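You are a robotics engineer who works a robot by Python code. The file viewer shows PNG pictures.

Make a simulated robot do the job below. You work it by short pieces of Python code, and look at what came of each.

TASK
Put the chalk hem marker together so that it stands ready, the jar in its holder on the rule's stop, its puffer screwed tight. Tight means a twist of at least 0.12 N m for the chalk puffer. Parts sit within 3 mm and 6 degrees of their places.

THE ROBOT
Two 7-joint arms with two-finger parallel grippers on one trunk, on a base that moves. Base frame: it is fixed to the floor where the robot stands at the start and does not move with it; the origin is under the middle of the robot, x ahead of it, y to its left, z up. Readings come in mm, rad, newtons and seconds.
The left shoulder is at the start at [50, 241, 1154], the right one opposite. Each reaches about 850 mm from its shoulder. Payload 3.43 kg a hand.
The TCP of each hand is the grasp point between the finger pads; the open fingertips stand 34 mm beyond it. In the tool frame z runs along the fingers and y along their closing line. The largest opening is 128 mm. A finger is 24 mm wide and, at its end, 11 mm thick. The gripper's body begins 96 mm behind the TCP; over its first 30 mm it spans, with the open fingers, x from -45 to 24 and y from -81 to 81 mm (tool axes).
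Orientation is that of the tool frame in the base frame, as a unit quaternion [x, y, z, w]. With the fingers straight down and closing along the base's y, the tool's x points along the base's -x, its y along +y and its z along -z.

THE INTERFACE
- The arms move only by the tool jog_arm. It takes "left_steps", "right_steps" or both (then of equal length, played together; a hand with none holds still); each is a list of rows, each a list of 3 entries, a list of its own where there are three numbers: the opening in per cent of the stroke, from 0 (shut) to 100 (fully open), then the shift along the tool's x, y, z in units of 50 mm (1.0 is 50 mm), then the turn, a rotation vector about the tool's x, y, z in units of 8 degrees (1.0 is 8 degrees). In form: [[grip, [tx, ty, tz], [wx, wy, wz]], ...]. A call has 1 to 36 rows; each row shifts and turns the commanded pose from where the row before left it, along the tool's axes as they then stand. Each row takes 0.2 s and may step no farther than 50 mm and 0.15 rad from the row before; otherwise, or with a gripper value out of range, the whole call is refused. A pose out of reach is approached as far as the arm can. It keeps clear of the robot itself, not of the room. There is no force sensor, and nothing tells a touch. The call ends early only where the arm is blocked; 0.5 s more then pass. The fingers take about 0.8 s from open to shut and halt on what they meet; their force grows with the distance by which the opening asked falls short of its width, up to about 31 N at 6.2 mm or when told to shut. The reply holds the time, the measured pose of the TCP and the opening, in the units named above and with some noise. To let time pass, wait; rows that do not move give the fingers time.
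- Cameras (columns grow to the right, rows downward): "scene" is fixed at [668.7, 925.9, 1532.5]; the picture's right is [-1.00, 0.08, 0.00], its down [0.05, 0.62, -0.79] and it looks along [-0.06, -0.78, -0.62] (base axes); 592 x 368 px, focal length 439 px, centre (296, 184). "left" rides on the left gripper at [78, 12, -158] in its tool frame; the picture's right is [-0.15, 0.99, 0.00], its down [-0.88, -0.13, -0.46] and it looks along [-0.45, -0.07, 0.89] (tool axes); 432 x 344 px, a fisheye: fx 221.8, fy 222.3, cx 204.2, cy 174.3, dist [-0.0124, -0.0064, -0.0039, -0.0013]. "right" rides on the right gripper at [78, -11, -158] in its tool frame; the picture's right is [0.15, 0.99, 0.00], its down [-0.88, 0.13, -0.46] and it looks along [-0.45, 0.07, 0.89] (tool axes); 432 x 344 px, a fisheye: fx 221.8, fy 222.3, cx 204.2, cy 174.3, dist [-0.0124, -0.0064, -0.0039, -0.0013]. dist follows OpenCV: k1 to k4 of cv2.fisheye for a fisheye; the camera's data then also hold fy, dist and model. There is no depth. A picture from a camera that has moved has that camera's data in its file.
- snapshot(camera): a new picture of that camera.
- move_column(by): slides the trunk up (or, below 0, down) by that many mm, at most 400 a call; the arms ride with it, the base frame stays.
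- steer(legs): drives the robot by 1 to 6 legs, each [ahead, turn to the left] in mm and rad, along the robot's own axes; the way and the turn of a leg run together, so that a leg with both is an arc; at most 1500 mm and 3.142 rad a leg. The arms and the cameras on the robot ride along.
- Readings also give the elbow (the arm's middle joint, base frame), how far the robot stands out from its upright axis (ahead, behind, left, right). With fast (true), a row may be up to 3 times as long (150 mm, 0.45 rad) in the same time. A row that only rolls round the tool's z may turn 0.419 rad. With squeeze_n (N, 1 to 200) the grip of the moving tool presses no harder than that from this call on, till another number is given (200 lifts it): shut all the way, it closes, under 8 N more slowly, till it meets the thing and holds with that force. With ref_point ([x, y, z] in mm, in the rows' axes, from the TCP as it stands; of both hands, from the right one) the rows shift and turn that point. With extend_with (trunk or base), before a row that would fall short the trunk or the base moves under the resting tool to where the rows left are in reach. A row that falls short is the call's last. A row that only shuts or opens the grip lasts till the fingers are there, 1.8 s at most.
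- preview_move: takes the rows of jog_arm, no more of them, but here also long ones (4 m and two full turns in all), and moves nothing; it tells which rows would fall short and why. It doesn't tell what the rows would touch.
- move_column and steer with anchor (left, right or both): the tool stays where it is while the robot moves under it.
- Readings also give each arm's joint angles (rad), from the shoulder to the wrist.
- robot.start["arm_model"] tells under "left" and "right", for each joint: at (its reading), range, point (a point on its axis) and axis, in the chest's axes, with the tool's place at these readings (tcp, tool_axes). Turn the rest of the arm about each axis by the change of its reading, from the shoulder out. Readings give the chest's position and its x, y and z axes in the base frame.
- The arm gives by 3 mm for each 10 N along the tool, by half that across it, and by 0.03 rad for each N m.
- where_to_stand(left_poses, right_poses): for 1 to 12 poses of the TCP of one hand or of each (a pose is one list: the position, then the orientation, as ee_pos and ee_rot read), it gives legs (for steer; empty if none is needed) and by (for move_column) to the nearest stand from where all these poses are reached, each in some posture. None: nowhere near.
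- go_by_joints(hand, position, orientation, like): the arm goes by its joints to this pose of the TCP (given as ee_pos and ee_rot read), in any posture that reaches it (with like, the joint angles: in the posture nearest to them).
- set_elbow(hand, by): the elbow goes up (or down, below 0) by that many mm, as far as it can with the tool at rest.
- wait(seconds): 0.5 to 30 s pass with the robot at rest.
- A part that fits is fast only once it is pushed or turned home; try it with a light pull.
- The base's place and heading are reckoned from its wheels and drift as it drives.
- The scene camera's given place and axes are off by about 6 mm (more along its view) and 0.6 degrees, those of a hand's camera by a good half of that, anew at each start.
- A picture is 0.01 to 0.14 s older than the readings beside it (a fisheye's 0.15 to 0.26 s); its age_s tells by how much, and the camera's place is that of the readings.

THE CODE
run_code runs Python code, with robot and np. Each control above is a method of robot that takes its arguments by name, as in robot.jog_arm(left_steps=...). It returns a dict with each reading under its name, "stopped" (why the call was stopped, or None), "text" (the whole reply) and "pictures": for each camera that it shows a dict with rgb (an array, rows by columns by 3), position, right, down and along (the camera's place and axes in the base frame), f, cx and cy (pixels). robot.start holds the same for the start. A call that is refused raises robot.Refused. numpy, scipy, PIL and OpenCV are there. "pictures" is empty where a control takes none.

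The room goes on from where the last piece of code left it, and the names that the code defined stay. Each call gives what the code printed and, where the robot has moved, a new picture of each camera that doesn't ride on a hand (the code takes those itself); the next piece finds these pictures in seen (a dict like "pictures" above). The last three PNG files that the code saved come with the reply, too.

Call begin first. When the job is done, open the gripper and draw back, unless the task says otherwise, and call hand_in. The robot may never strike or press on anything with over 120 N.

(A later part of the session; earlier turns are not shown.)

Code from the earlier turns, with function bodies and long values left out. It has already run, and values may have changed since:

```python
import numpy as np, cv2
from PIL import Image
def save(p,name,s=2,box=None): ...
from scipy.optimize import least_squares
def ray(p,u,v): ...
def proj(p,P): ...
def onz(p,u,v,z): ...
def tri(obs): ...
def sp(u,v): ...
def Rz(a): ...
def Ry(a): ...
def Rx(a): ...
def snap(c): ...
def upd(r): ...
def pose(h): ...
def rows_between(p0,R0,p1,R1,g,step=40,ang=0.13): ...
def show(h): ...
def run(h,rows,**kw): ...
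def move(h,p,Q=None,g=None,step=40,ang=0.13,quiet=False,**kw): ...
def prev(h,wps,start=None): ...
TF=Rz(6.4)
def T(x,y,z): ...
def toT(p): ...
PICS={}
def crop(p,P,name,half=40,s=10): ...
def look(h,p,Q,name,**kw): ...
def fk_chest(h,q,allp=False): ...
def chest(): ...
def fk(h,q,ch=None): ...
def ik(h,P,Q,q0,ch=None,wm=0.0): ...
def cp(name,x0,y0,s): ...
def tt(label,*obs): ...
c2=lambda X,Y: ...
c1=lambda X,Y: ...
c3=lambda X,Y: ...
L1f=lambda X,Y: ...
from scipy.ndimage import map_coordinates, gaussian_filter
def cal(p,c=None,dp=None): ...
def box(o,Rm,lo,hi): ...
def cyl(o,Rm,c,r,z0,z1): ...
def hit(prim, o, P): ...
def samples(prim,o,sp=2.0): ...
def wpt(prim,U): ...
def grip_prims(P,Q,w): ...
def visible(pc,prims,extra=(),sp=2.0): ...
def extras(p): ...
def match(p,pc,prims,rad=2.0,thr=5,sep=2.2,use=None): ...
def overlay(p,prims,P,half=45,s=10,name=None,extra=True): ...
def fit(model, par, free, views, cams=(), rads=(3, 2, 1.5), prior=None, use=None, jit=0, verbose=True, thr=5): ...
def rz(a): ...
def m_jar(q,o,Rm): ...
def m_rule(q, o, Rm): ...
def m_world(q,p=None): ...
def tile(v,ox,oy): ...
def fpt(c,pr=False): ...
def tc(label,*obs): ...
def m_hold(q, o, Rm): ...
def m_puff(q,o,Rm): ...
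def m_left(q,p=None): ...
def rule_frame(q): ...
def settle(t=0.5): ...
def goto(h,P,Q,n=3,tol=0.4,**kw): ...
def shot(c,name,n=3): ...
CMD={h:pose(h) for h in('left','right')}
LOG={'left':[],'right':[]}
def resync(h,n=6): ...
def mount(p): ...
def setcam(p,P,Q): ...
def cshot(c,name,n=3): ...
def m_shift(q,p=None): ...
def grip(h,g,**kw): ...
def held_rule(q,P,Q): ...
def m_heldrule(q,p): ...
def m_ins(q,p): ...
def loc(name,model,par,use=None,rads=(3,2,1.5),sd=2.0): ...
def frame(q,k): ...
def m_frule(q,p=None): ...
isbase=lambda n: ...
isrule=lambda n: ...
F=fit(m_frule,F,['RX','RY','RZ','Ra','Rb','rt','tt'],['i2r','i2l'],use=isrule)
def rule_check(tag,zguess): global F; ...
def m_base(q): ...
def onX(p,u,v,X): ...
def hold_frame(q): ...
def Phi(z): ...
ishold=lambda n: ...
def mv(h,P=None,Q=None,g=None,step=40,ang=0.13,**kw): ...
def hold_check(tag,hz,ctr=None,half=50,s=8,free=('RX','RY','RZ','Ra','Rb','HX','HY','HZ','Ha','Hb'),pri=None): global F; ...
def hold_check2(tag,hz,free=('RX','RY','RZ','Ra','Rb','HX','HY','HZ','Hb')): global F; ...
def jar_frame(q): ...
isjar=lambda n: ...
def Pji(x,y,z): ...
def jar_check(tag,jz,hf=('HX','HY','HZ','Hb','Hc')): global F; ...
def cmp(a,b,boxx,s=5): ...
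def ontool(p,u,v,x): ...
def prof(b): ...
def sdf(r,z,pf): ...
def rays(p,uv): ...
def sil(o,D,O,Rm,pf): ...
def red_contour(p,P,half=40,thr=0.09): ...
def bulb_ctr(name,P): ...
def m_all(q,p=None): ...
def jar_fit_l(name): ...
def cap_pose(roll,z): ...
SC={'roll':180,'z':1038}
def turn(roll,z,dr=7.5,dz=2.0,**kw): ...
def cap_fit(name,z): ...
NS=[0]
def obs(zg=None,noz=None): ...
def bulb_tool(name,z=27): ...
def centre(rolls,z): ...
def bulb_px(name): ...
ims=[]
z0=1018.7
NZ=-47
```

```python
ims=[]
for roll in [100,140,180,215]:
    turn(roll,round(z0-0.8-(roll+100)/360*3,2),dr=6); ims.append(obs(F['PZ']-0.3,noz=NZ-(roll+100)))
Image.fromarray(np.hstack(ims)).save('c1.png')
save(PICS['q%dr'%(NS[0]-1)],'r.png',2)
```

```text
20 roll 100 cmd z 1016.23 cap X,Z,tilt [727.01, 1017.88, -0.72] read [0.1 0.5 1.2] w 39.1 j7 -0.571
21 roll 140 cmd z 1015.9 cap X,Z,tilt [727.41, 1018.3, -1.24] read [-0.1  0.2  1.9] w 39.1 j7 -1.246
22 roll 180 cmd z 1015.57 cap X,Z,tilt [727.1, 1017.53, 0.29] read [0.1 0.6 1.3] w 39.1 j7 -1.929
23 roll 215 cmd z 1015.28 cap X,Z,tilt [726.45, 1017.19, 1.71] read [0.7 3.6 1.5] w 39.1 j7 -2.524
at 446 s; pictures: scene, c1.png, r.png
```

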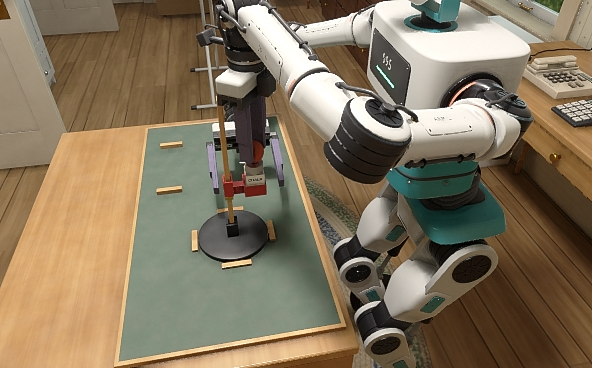

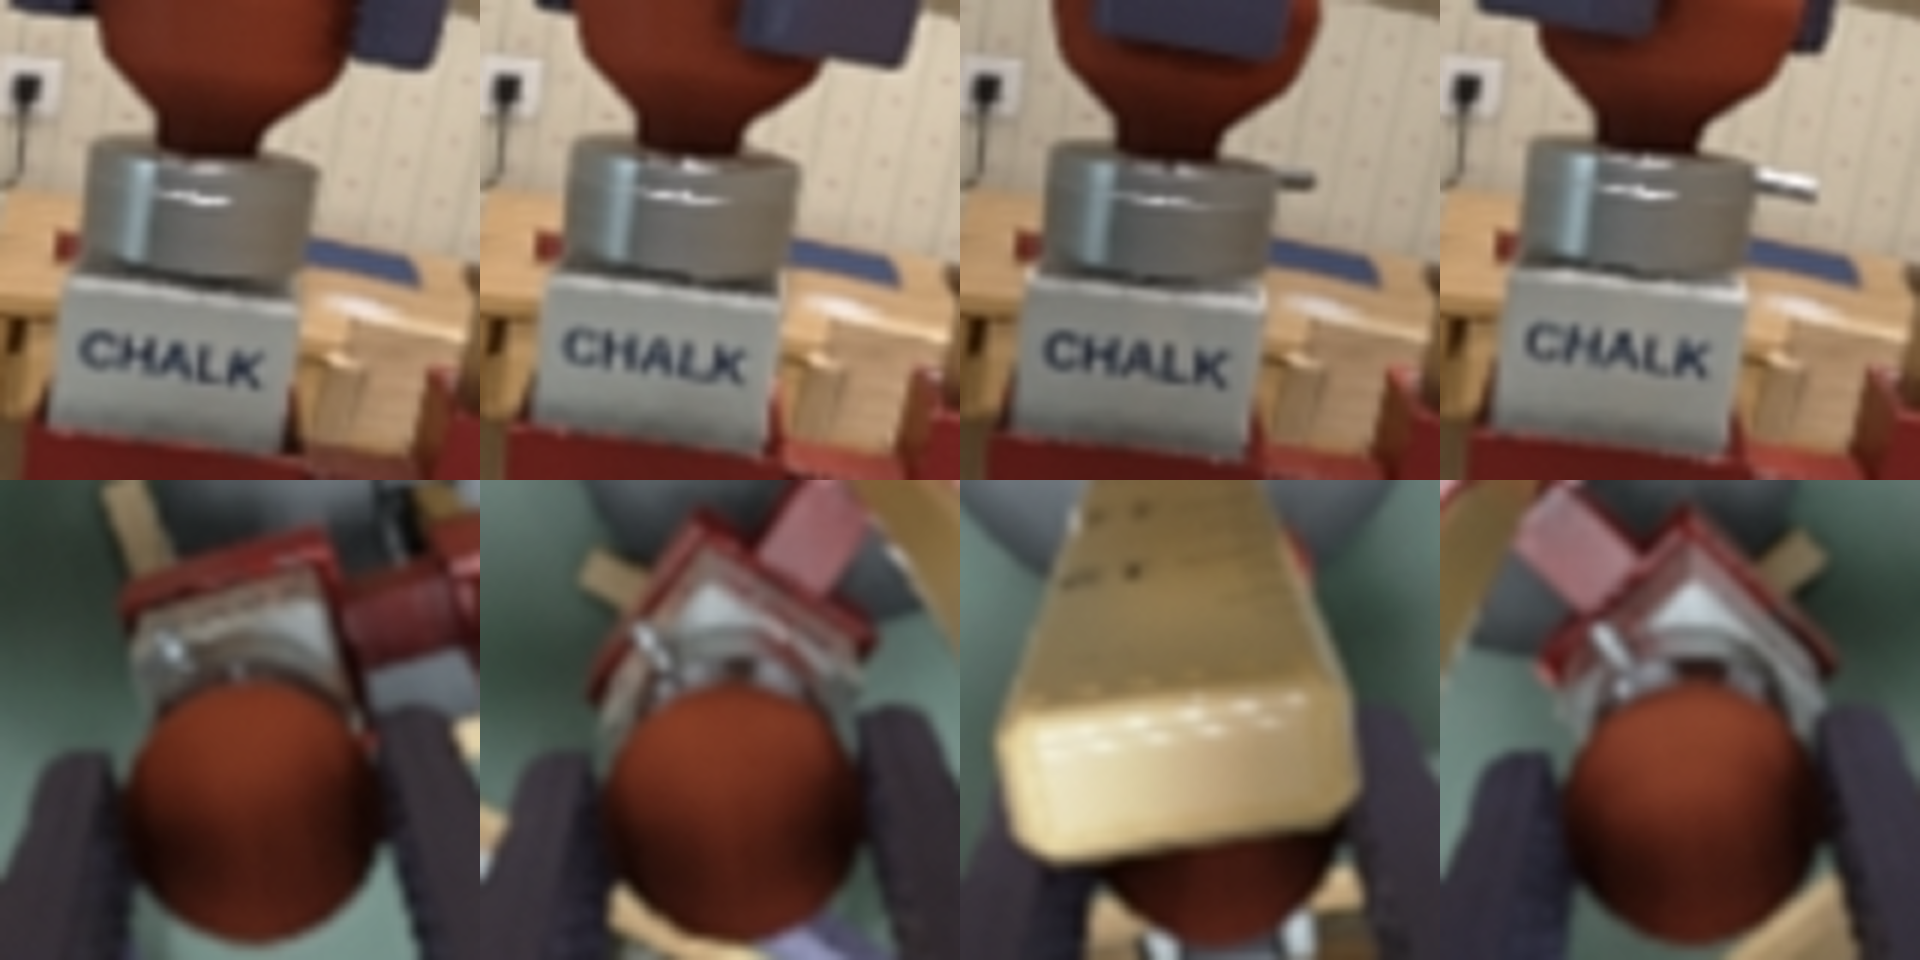

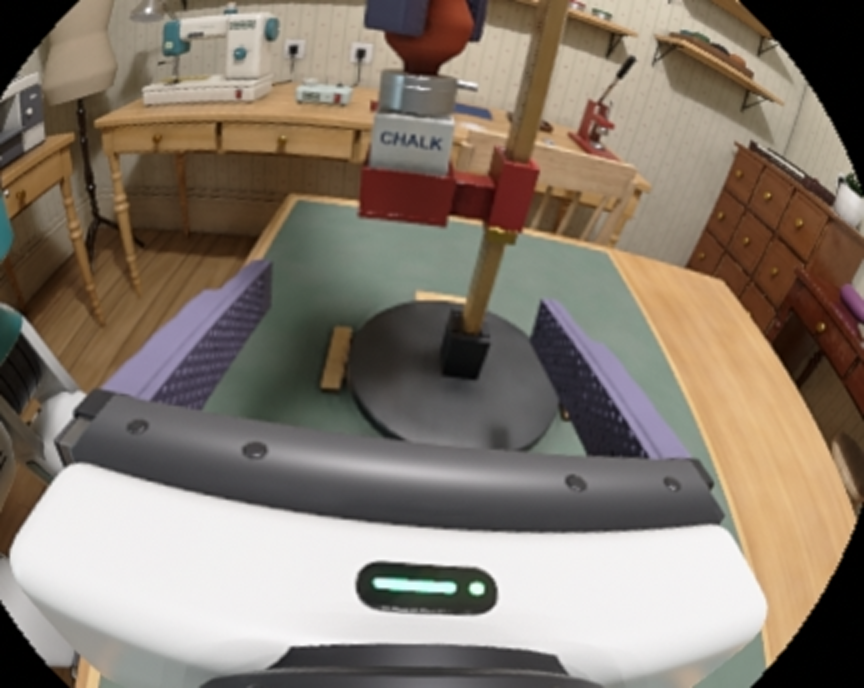

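```python
NZ=NZ-315
turn(215,1016.3,dz=1); grip('left',38); ims=[obs(1016.3,noz=NZ)]
turn(80,1016.5,dr=8)
x=centre([80,0,-100],1016.3)
ims.append(obs(1016.3,noz=NZ))
Image.fromarray(np.hstack(ims)).save('c1.png')
```

```text
left width 48.1
24 roll 215 cmd z 1016.3 cap X,Z,tilt [727.28, 1016.59, -0.45] read [-0.5  2.   2. ] w 48.1 j7 -2.524
80 [1.73, 0.07] [-0.23, 1.71]
0 [1.03, -0.69] [-1.03, -0.69]
-100 [3.51, 0.53] [0.09, -3.55]
axis offset [0.34, -0.84, 2.2]
25 roll -100 cmd z 1016.3 cap X,Z,tilt [727.29, 1016.63, -0.38] read [1.  0.6 4.1] w 48.1 j7 2.7
at 460 s; pictures: scene, c1.png
```

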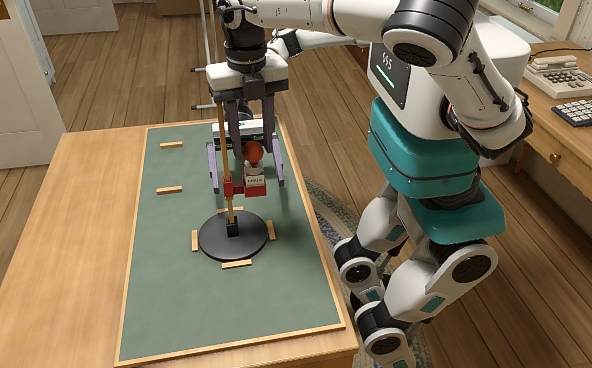

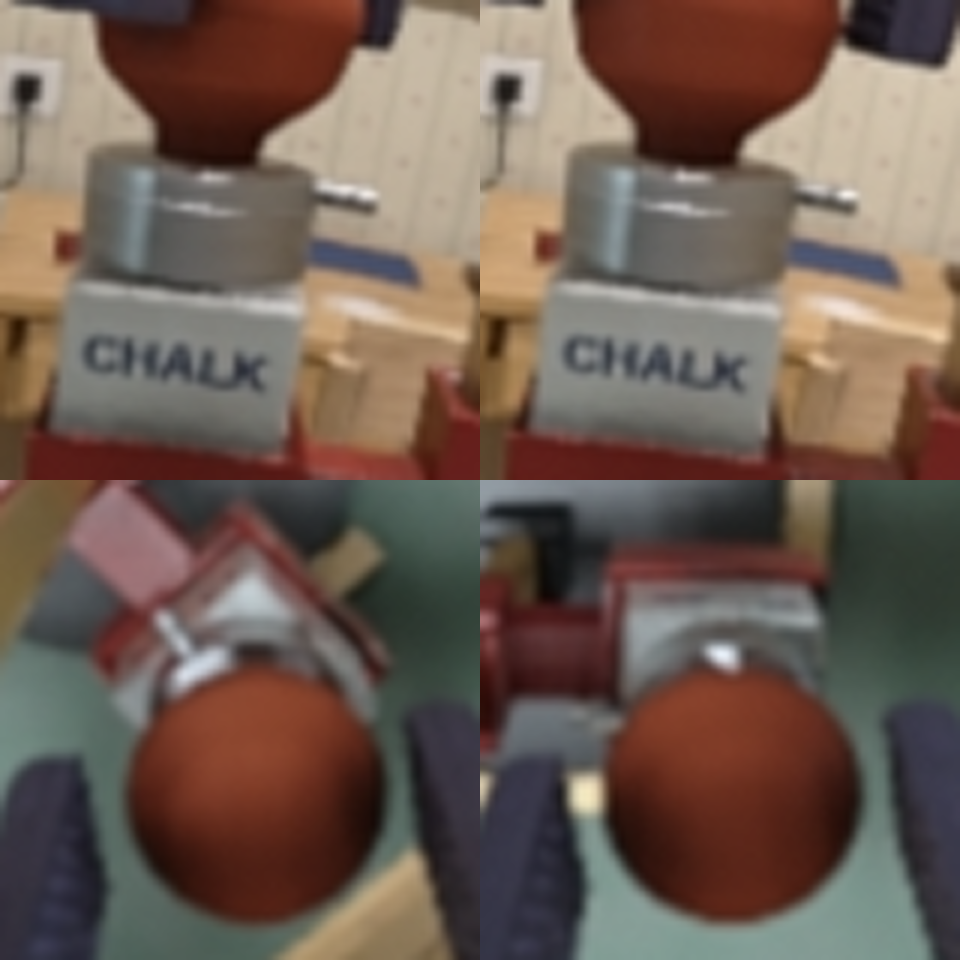

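```python
AX=[725.5,160.7]; z0=1014.3; turn(-100,z0,dz=1); grip('left',0,squeeze_n=10); settle(0.6)
ims=[]
for roll in [-75,-50,-25,0]:
    turn(roll,round(z0-0.8-(roll+100)/360*3,2),dr=5); ims.append(obs(F['PZ']-0.2,noz=NZ-(roll+100)))
Image.fromarray(np.hstack(ims)).save('c1.png')
```

```text
left width 39.3
26 roll -75 cmd z 1013.29 cap X,Z,tilt [727.58, 1016.36, -0.53] read [-1.   1.8  2.6] w 39.3 j7 2.313
27 roll -50 cmd z 1013.08 cap X,Z,tilt [727.68, 1015.94, -0.27] read [0.8 0.6 2.8] w 39.3 j7 1.906
28 roll -25 cmd z 1012.88 cap X,Z,tilt [727.09, 1015.52, -0.97] read [0.3 0.7 3.6] w 39.3 j7 1.503
29 roll 0 cmd z 1012.67 cap X,Z,tilt [727.43, 1015.47, -0.95] read [0.2 0.2 4. ] w 39.2 j7 1.098
at 471 s; pictures: scene, c1.png
```

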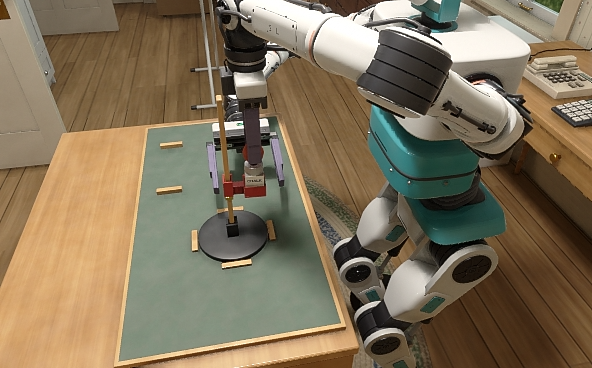

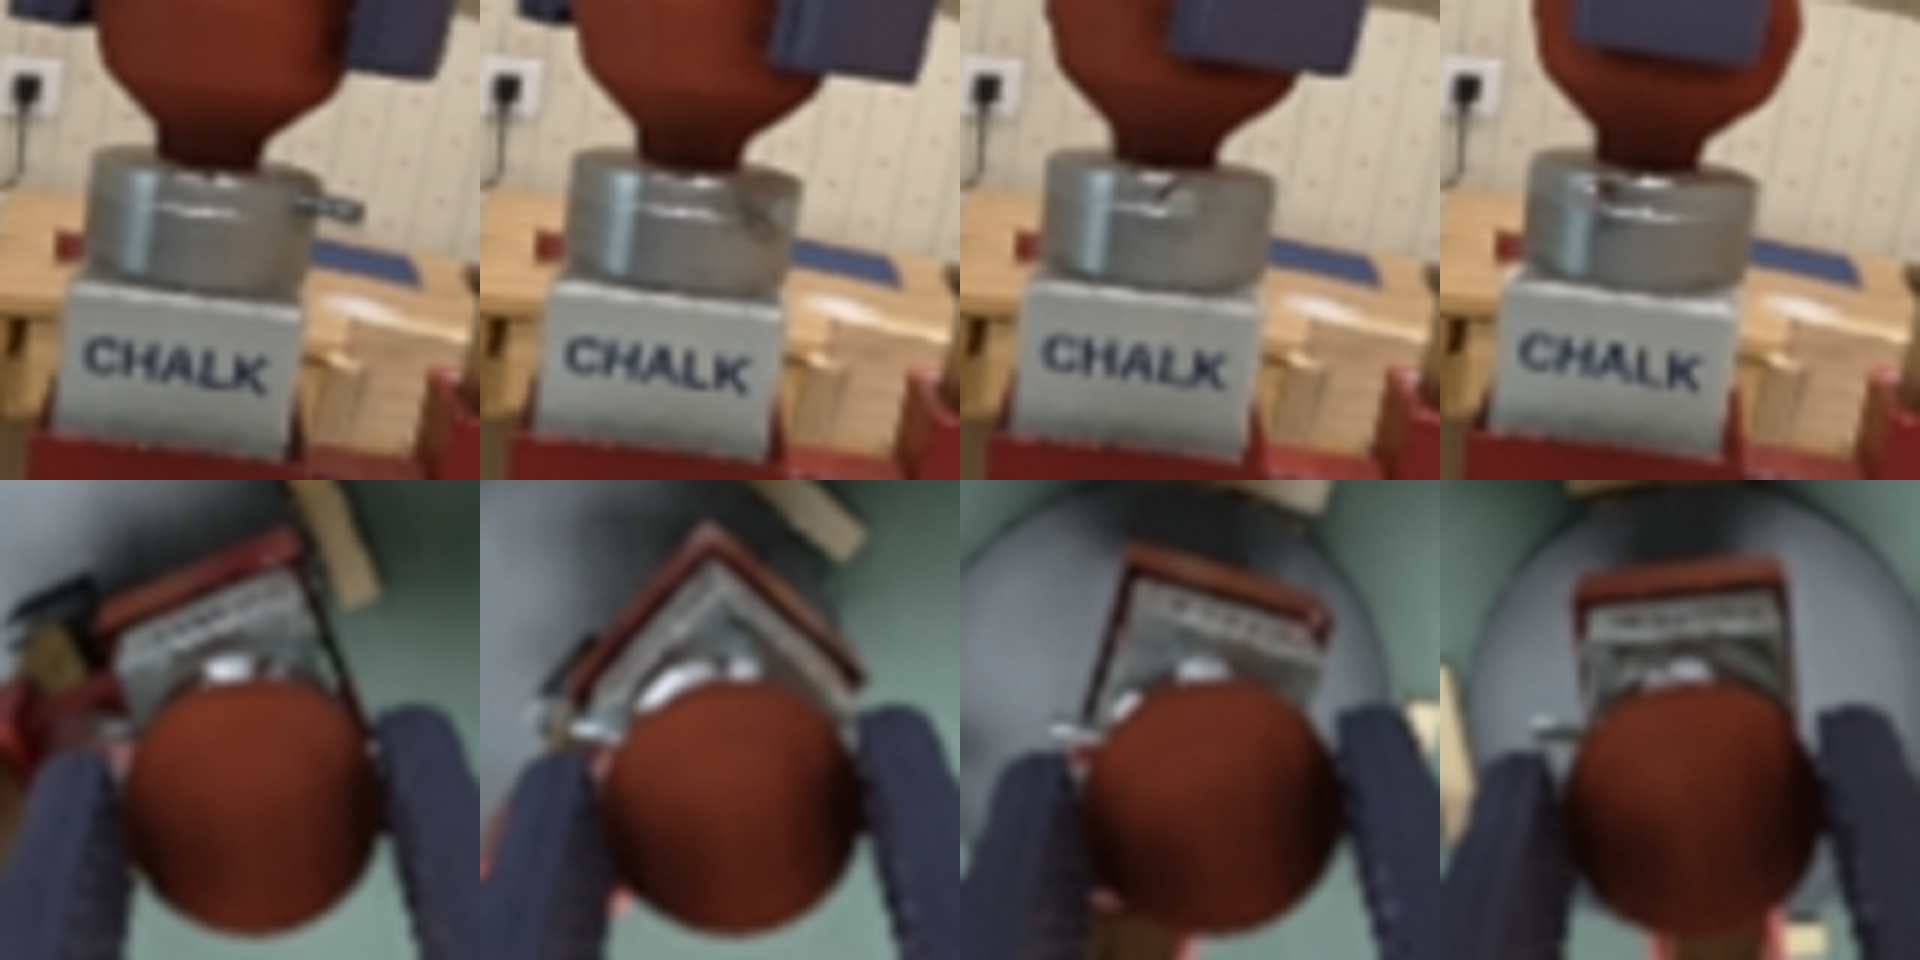

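```python
ims=[];k0=NS[0]
for roll in [5,10,15,20]:
    turn(roll,SC['z'],dr=2.5); ims.append(obs(F['PZ'],noz=NZ-(roll+100)))
Image.fromarray(np.hstack(ims)).save('c1.png')
Image.fromarray(np.vstack([cmp('q26r','q29r',(160,30,290,230),4),cmp('q29r','q%dr'%(NS[0]-1),(160,30,290,230),4)])).save('c2.png')
```

```text
30 roll 5 cmd z 1012.67 cap X,Z,tilt [727.65, 1015.96, -0.01] read [-0.2  0.4  4.3] w 39.2 j7 1.018
31 roll 10 cmd z 1012.67 cap X,Z,tilt [728.36, 1016.0, -0.12] read [-0.3  2.7  2.9] w 39.1 j7 0.935
32 roll 15 cmd z 1012.67 cap X,Z,tilt [728.56, 1016.27, -0.21] read [-0.   2.3  2.7] w 39.5 j7 0.855
33 roll 20 cmd z 1012.67 cap X,Z,tilt [728.56, 1016.69, 0.06] read [0.6 2.8 2.3] w 39.2 j7 0.773
at 476 s; pictures: scene, c1.png, c2.png
```

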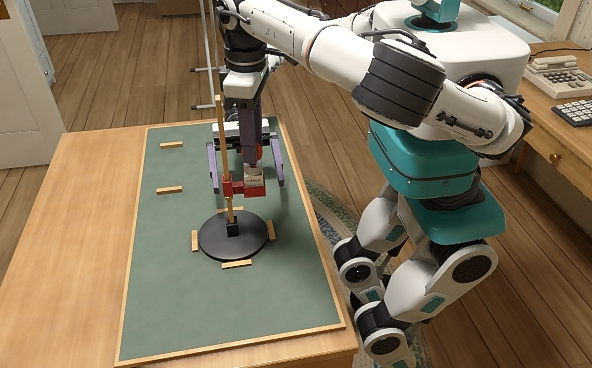

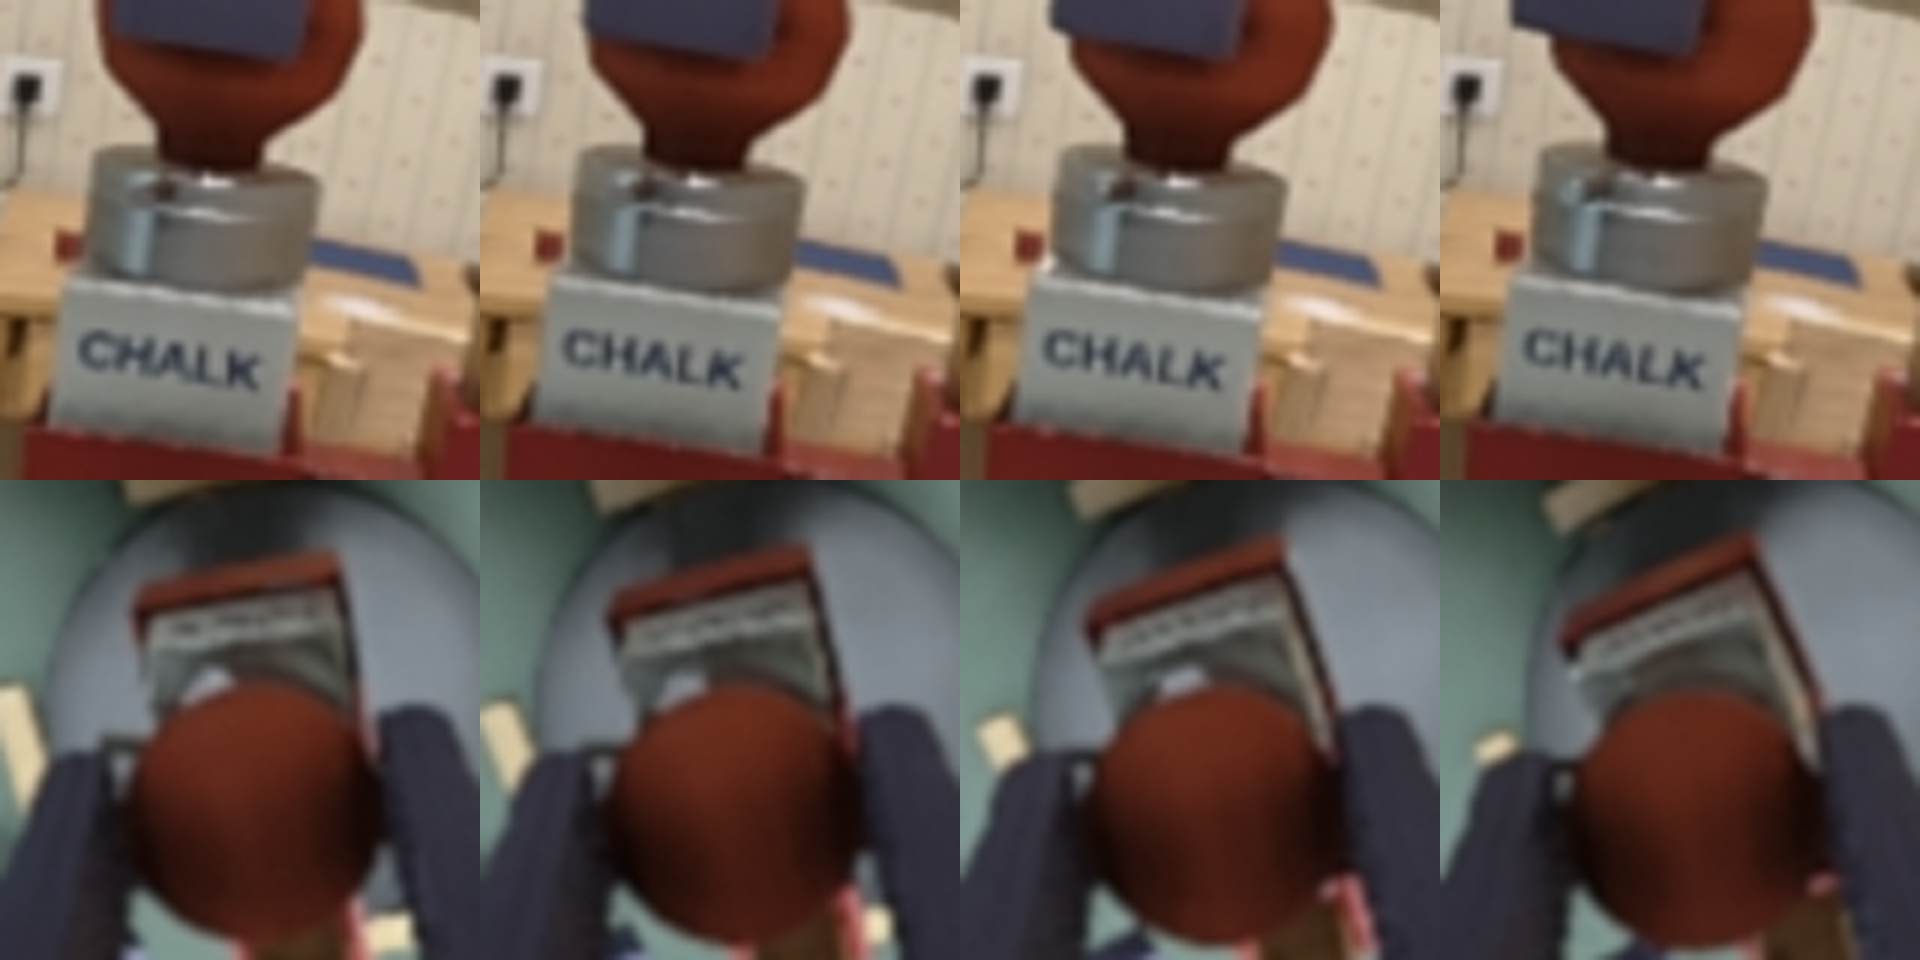

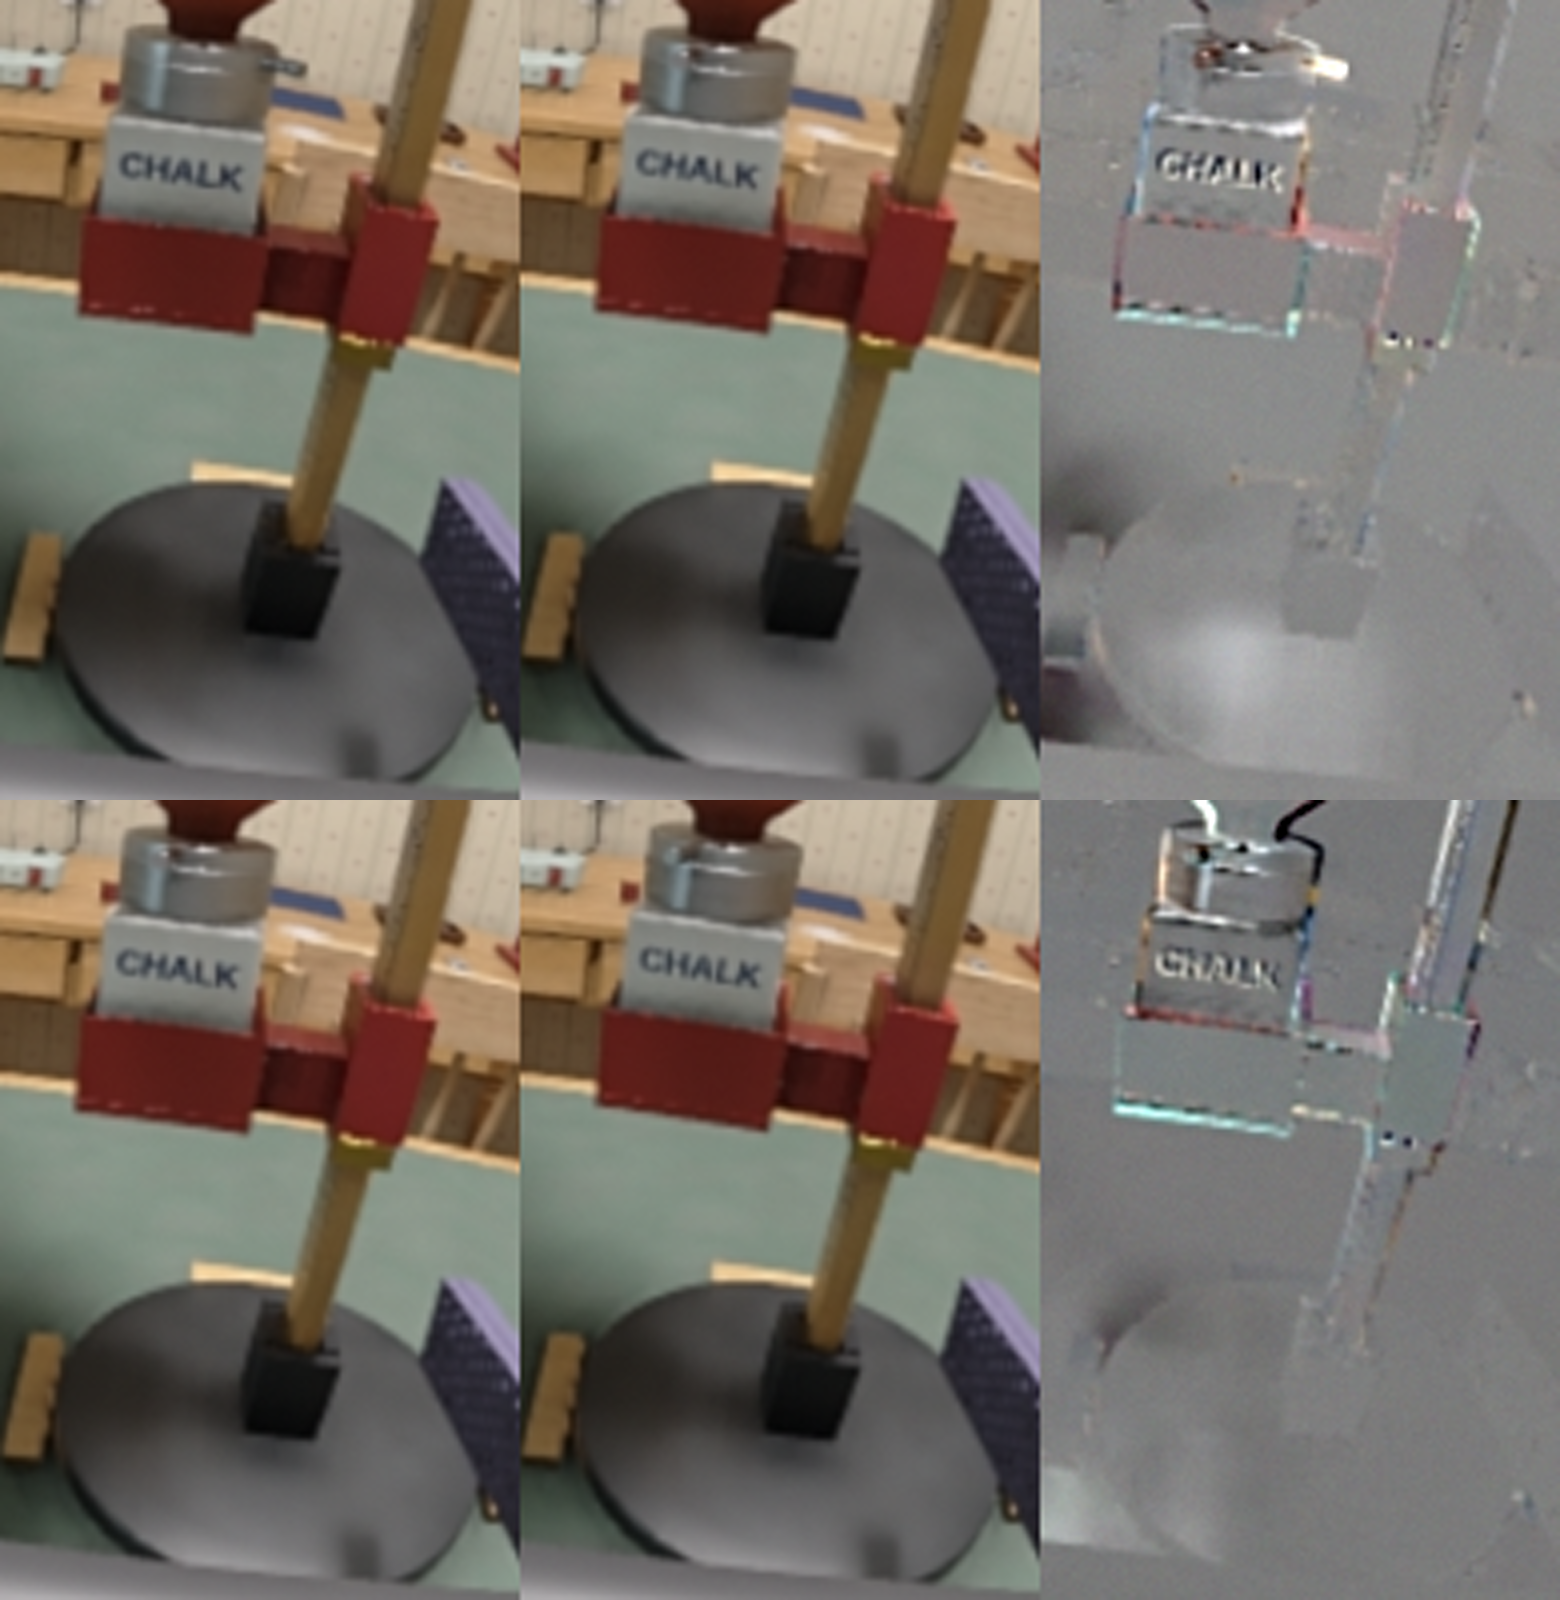

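```python
for x in LOG['left'][-34:]: print(np.round(toT(x[:3]),1).tolist(),np.round(toT(x[3:]),2).tolist())
```

```text
[0.9, 1.0, -0.1] [-0.07, -0.22, 0.06]
[-1.1, -0.5, 1.5] [0.03, -0.16, -0.04]
[0.4, 2.1, 1.0] [-0.08, 0.08, -0.14]
[0.6, 1.3, 1.1] [-0.08, 0.08, -0.3]
[-0.2, 2.3, 0.2] [-0.46, 0.03, -0.33]
[0.2, 1.3, 1.4] [-0.08, 0.08, -0.39]
[0.0, 1.4, 0.9] [-0.08, 0.08, 0.11]
[0.1, 1.4, 0.9] [-0.16, -0.01, -0.14]
[-0.5, 1.3, 0.8] [-0.01, -0.11, 0.02]
[-0.7, 1.6, 0.8] [-0.25, 0.24, 0.02]
[-0.4, 1.3, 0.5] [-0.17, 0.16, 0.18]
[0.5, 1.1, 0.2] [0.08, 0.08, 0.02]
[0.2, 1.6, 0.9] [0.0, 0.0, 0.09]
[-1.6, 0.1, 2.3] [0.44, 0.17, 0.2]
[0.4, 2.3, 0.4] [0.11, -0.03, 0.27]
[0.5, 1.0, 1.8] [0.19, -0.13, 0.11]
[0.1, 0.5, 1.2] [0.14, -0.18, 0.11]
[-0.1, 0.2, 1.9] [0.03, -0.11, 0.12]
[0.1, 0.6, 1.3] [0.0, 0.0, 0.48]
[0.7, 3.6, 1.5] [-0.08, -0.21, 0.36]
[-0.5, 2.0, 2.0] [-0.12, -0.32, 0.58]
[0.6, 1.4, 1.8] [0.17, -0.16, 0.27]
[0.7, 1.0, 2.0] [0.17, -0.16, 0.18]
[-0.7, 2.9, 2.0] [-0.13, -0.22, 0.48]
[1.0, 0.6, 4.1] [-0.08, -0.08, 0.43]
[-0.9, 2.2, 1.9] [0.08, -0.08, 0.27]
[-1.0, 1.8, 2.6] [0.13, -0.19, 0.16]
[0.8, 0.6, 2.8] [0.06, 0.15, 0.16]
[0.3, 0.7, 3.6] [0.09, 0.13, 0.18]
[0.2, 0.2, 4.0] [0.46, -0.03, 0.25]
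[-0.2, 0.4, 4.3] [0.11, -0.01, 0.55]
[-0.3, 2.7, 2.9] [0.34, -0.05, 0.62]
[-0.0, 2.3, 2.7] [0.0, 0.0, 0.8]
[0.6, 2.8, 2.3] [0.36, 0.03, 0.63]
at 476 s; pictures: none, as the robot has not moved
```

```python
ya=[]
for roll in [22,24,26,28,30,32]:
    turn(roll,SC['z']-0.1,dr=2); settle(); p,Qm=pose('left'); ya.append(np.degrees((Qm*CMD['left'][1].inv()).as_rotvec())[2])
ims=[obs(F['PZ'],noz=-107)]
grip('left',38); ims.append(obs(1015.5,noz=-107))
turn(18,SC['z']+1.5,dr=7)
yb=[]
for roll in [20,22,24,26,28,30,32]:
    turn(roll,SC['z'],dr=2); settle(); p,Qm=pose('left'); yb.append(np.degrees((Qm*CMD['left'][1].inv()).as_rotvec())[2])
print(np.round(ya,2).tolist(),np.round(yb,2).tolist(),'twist N m',round(np.radians(np.mean(ya)-np.mean(yb))/0.03,3))
ims.append(obs(1015.5,noz=-107))
Image.fromarray(np.hstack(ims)).save('c1.png')
Image.fromarray(np.vstack([cmp('q25r','q%dr'%(NS[0]-1),(160,30,290,230),4)])).save('c2.png')
```

```text
34 roll 32 cmd z 1012.0699999999998 cap X,Z,tilt [728.23, 1016.85, 0.19] read [-0.4  0.8  3.2] w 39.4 j7 0.571
left width 48.1
35 roll 32 cmd z 1012.0699999999998 cap X,Z,tilt [727.88, 1015.48, -0.36] read [-0.4  0.8  3.2] w 48.1 j7 0.564
[0.54, 0.8, 0.6, 0.73, 0.64, 0.53] [0.39, 0.31, 0.35, 0.37, 0.28, 0.28, 0.31] twist N m 0.182
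36 roll 32 cmd z 1013.5699999999998 cap X,Z,tilt [727.89, 1015.52, -1.03] read [1.3 0.9 3.1] w 48.1 j7 0.565
at 492 s; pictures: scene, c1.png, c2.png
```

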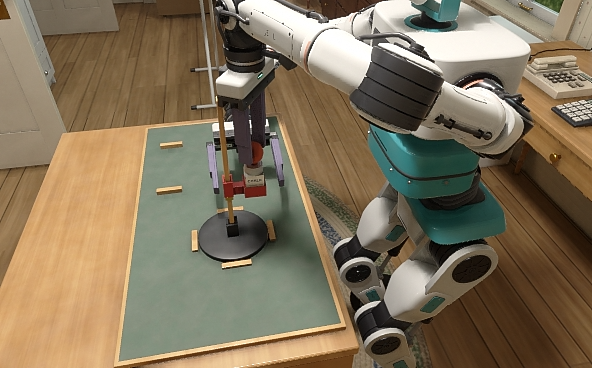

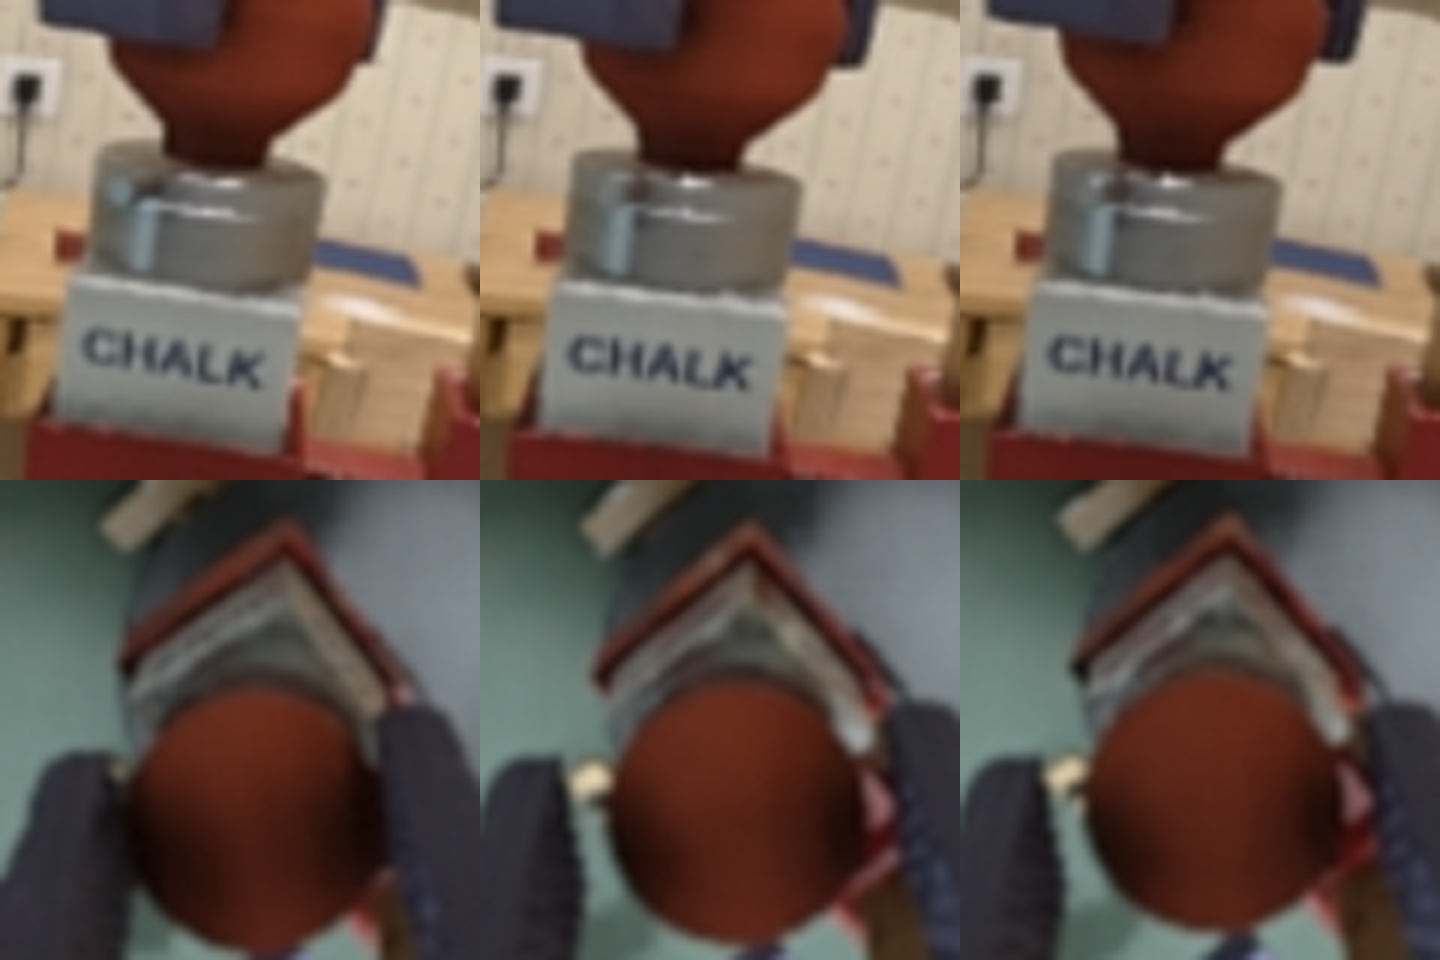

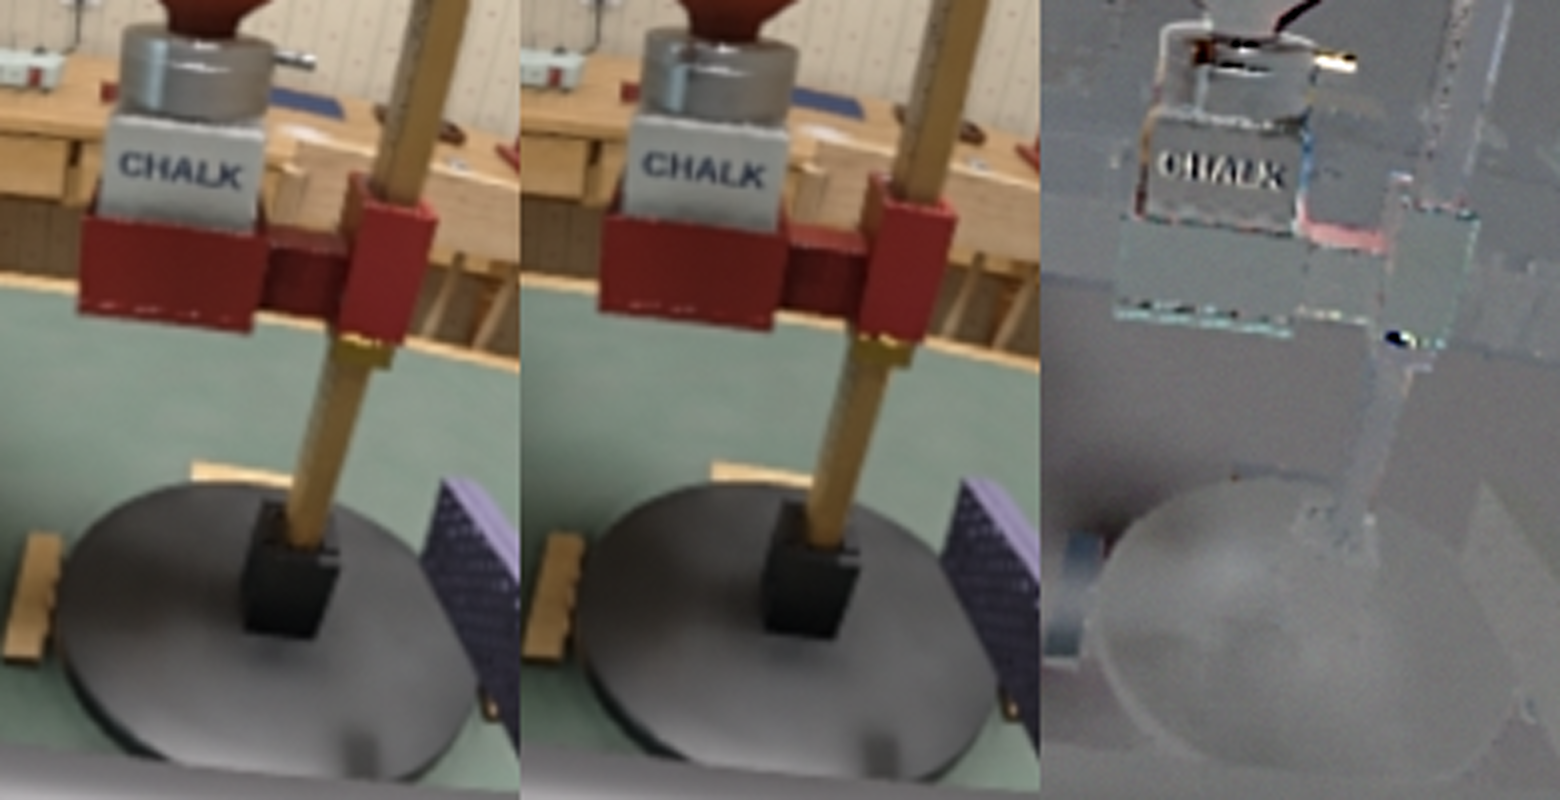

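```python
x=centre([60,-30,-100],SC['z']); AX=[AX[0]+x[0],AX[1]+x[1]]
zz=1012.3
turn(-70,zz,dr=8); ims=[obs(1015.5,noz=-107)]
grip('left',0,squeeze_n=16); settle(0.6)
ya=[];ja=[]
for roll in [-66,-62,-58,-54,-51,-48,-46,-44,-42,-40]:
    turn(roll,zz-0.5,dr=2); settle(); p,Qm=pose('left'); ya.append(np.degrees((Qm*CMD['left'][1].inv()).as_rotvec())[2])
    if roll in(-58,-48,-40): ims.append(obs(1015.5,noz=-107))
print(np.round(ya,2).tolist())
Image.fromarray(np.hstack(ims)).save('c1.png')
Image.fromarray(np.vstack([cmp('q36r','q%dr'%(NS[0]-1),(160,30,290,230),4)])).save('c2.png')
```

```text
60 [1.2, 1.27] [0.5, 1.67]
-30 [0.44, -0.02] [-0.37, -0.24]
-100 [1.51, -0.17] [0.43, -1.46]
axis offset [0.74, 0.28, 1.4]
37 roll -70 cmd z 1012.3 cap X,Z,tilt [727.85, 1015.52, -1.05] read [-0.3  1.7  3. ] w 48.1 j7 2.229
left width 39.2
38 roll -58 cmd z 1011.8 cap X,Z,tilt [728.41, 1015.86, -0.47] read [0.1 3.  4.2] w 39.2 j7 2.049
39 roll -48 cmd z 1011.8 cap X,Z,tilt [729.45, 1015.91, 1.25] read [-1.5  1.1  3.2] w 39.3 j7 1.887
40 roll -40 cmd z 1011.8 cap X,Z,tilt [730.76, 1016.41, 2.01] read [-1.6  1.5  3.5] w 39.1 j7 1.759
[0.61, 0.66, 0.85, 0.78, 1.11, 0.88, 0.83, 1.14, 0.89, 0.99]
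at 516 s; pictures: scene, c1.png, c2.png
```

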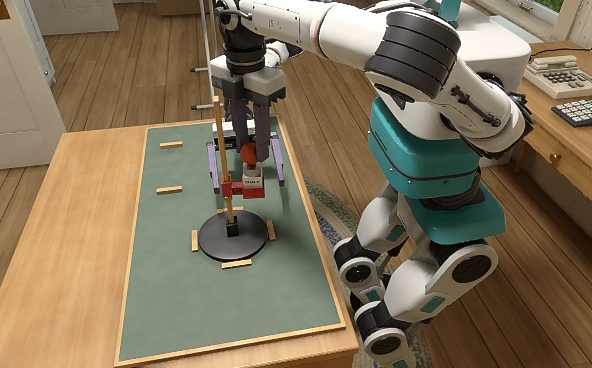

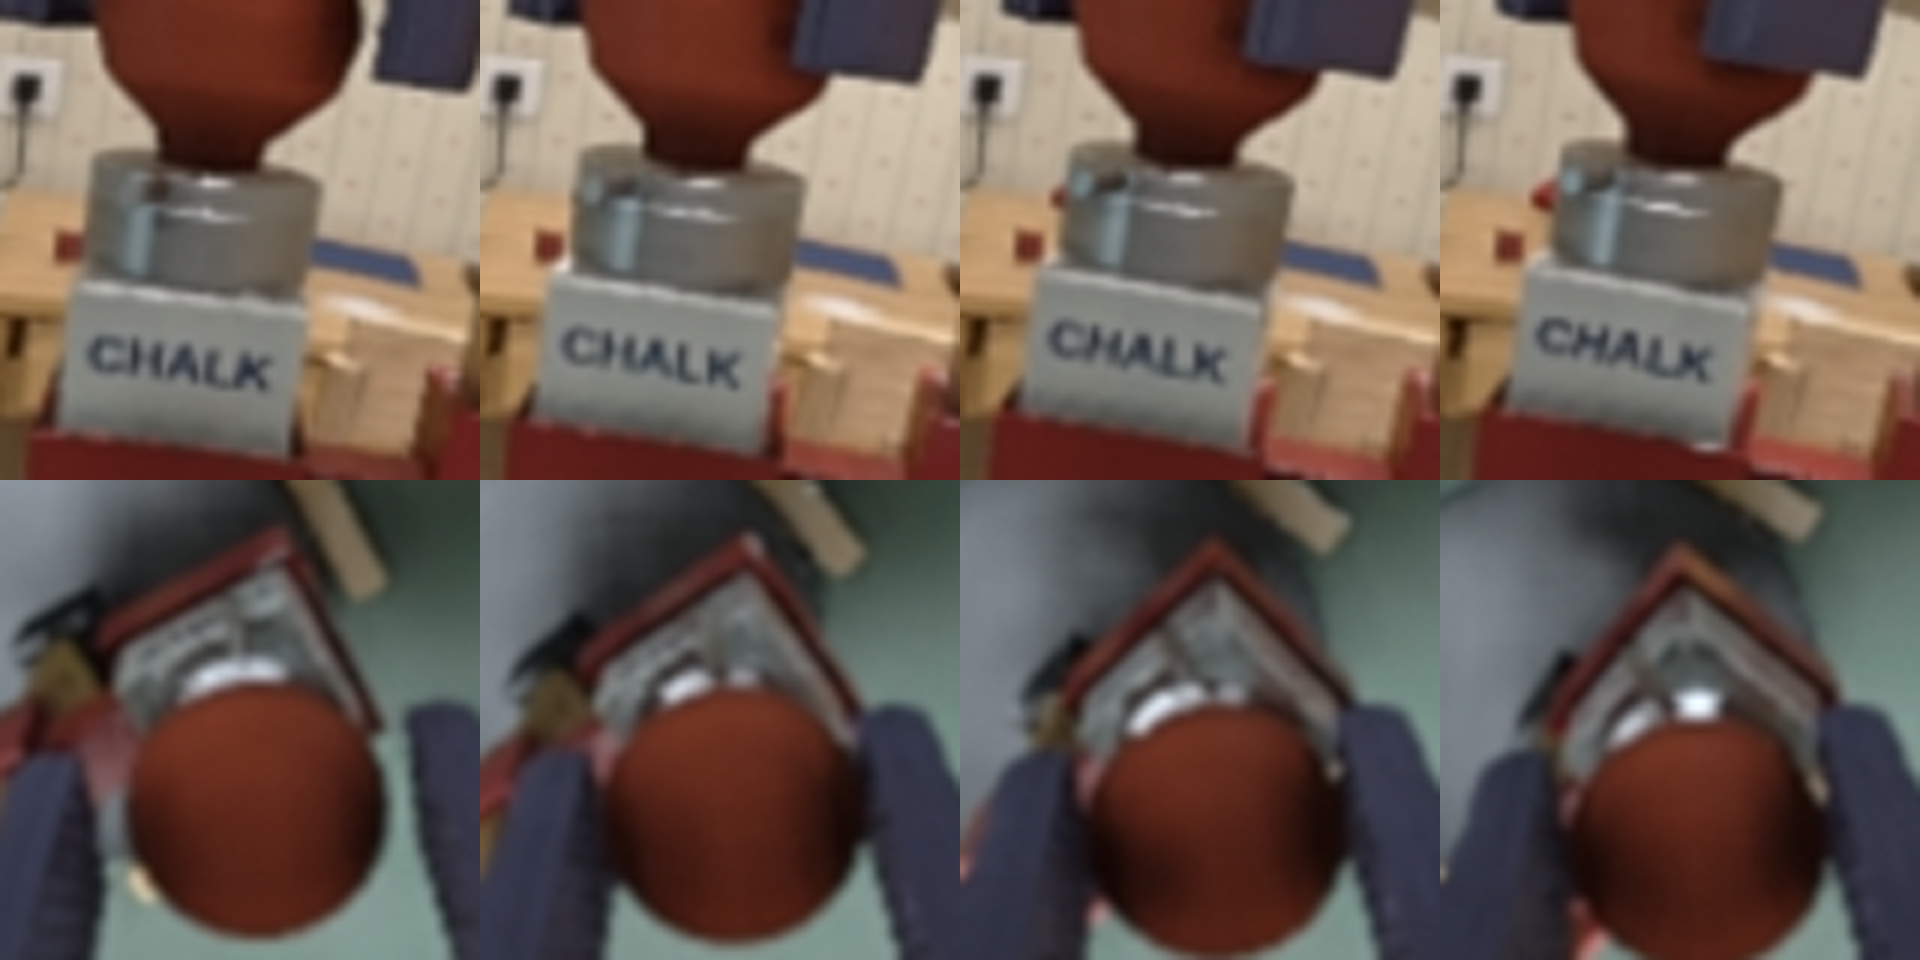

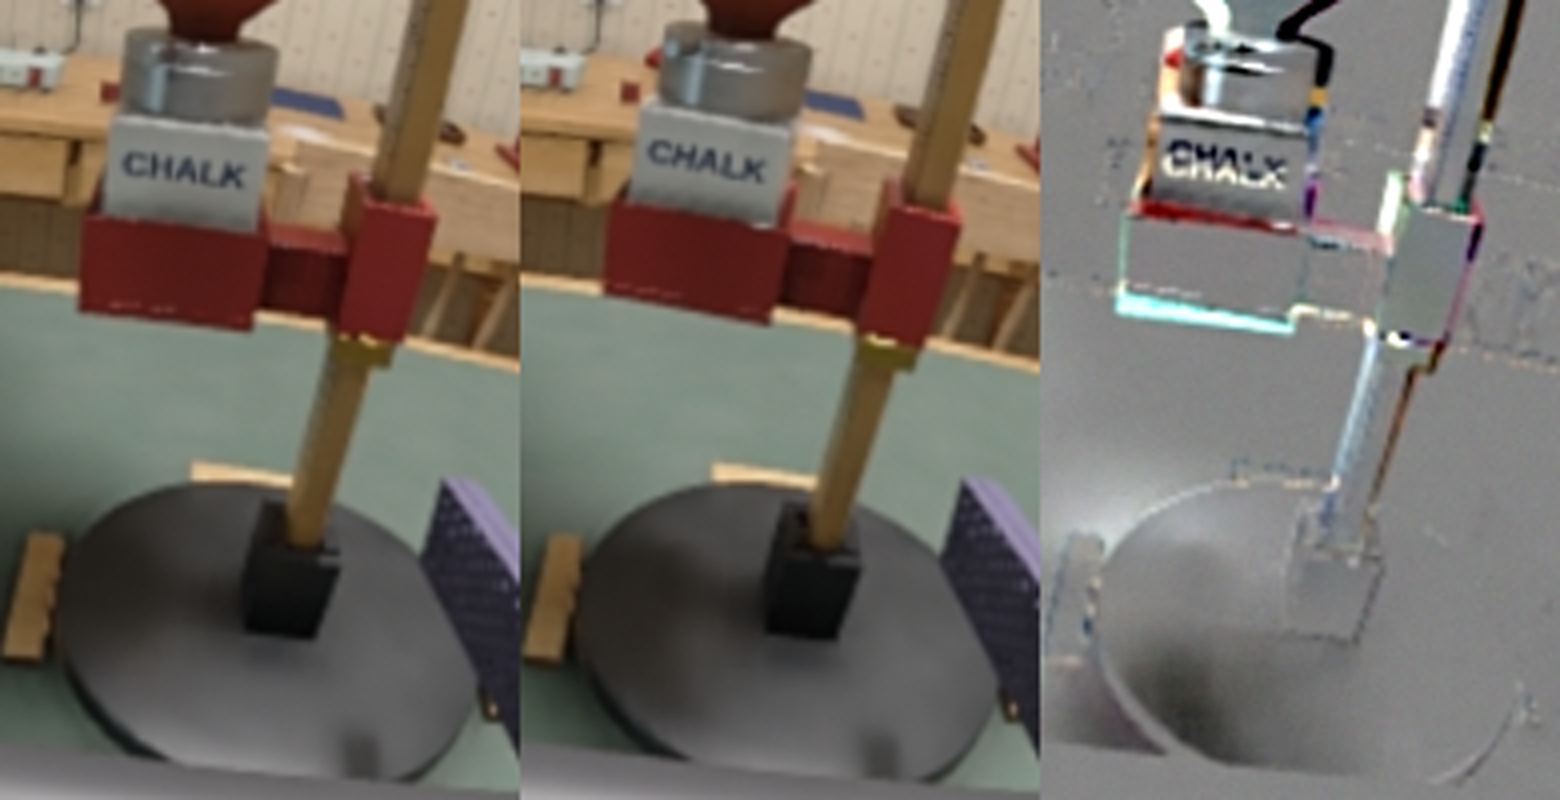

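```python
grip('left',0,squeeze_n=6); grip('left',0,squeeze_n=2); grip('left',39)
ims=[obs(1015.5,noz=-115)]
turn(-56,zz+1,dr=7); yb=[]
for roll in [-54,-51,-48,-46,-44,-42,-40]:
    turn(roll,SC['z'],dr=2); settle(); p,Qm=pose('left'); yb.append(np.degrees((Qm*CMD['left'][1].inv()).as_rotvec())[2])
print(np.round(yb,2).tolist(),'twist N m',round(np.radians(np.mean(ya[3:])-np.mean(yb))/0.03,3))
ims.append(obs(1015.5,noz=-115))
Image.fromarray(np.hstack(ims)).save('c1.png')
Image.fromarray(np.vstack([cmp('q36r','q%dr'%(NS[0]-1),(160,30,290,230),4),cmp('n2r','q%dr'%(NS[0]-1),(160,30,290,230),4)])).save('c2.png')
```

```text
left width 39.5
left width 39.8
left width 50.2
41 roll -40 cmd z 1011.8 cap X,Z,tilt [733.81, 1015.89, 2.8] read [-1.6  1.5  3.5] w 50.2 j7 1.747
[0.37, 0.24, 0.37, 0.42, 0.27, 0.37, 0.27] twist N m 0.358
42 roll -40 cmd z 1013.3 cap X,Z,tilt [733.93, 1015.99, 2.52] read [0.6 0.2 3.2] w 50.2 j7 1.751
at 529 s; pictures: scene, c1.png, c2.png
```

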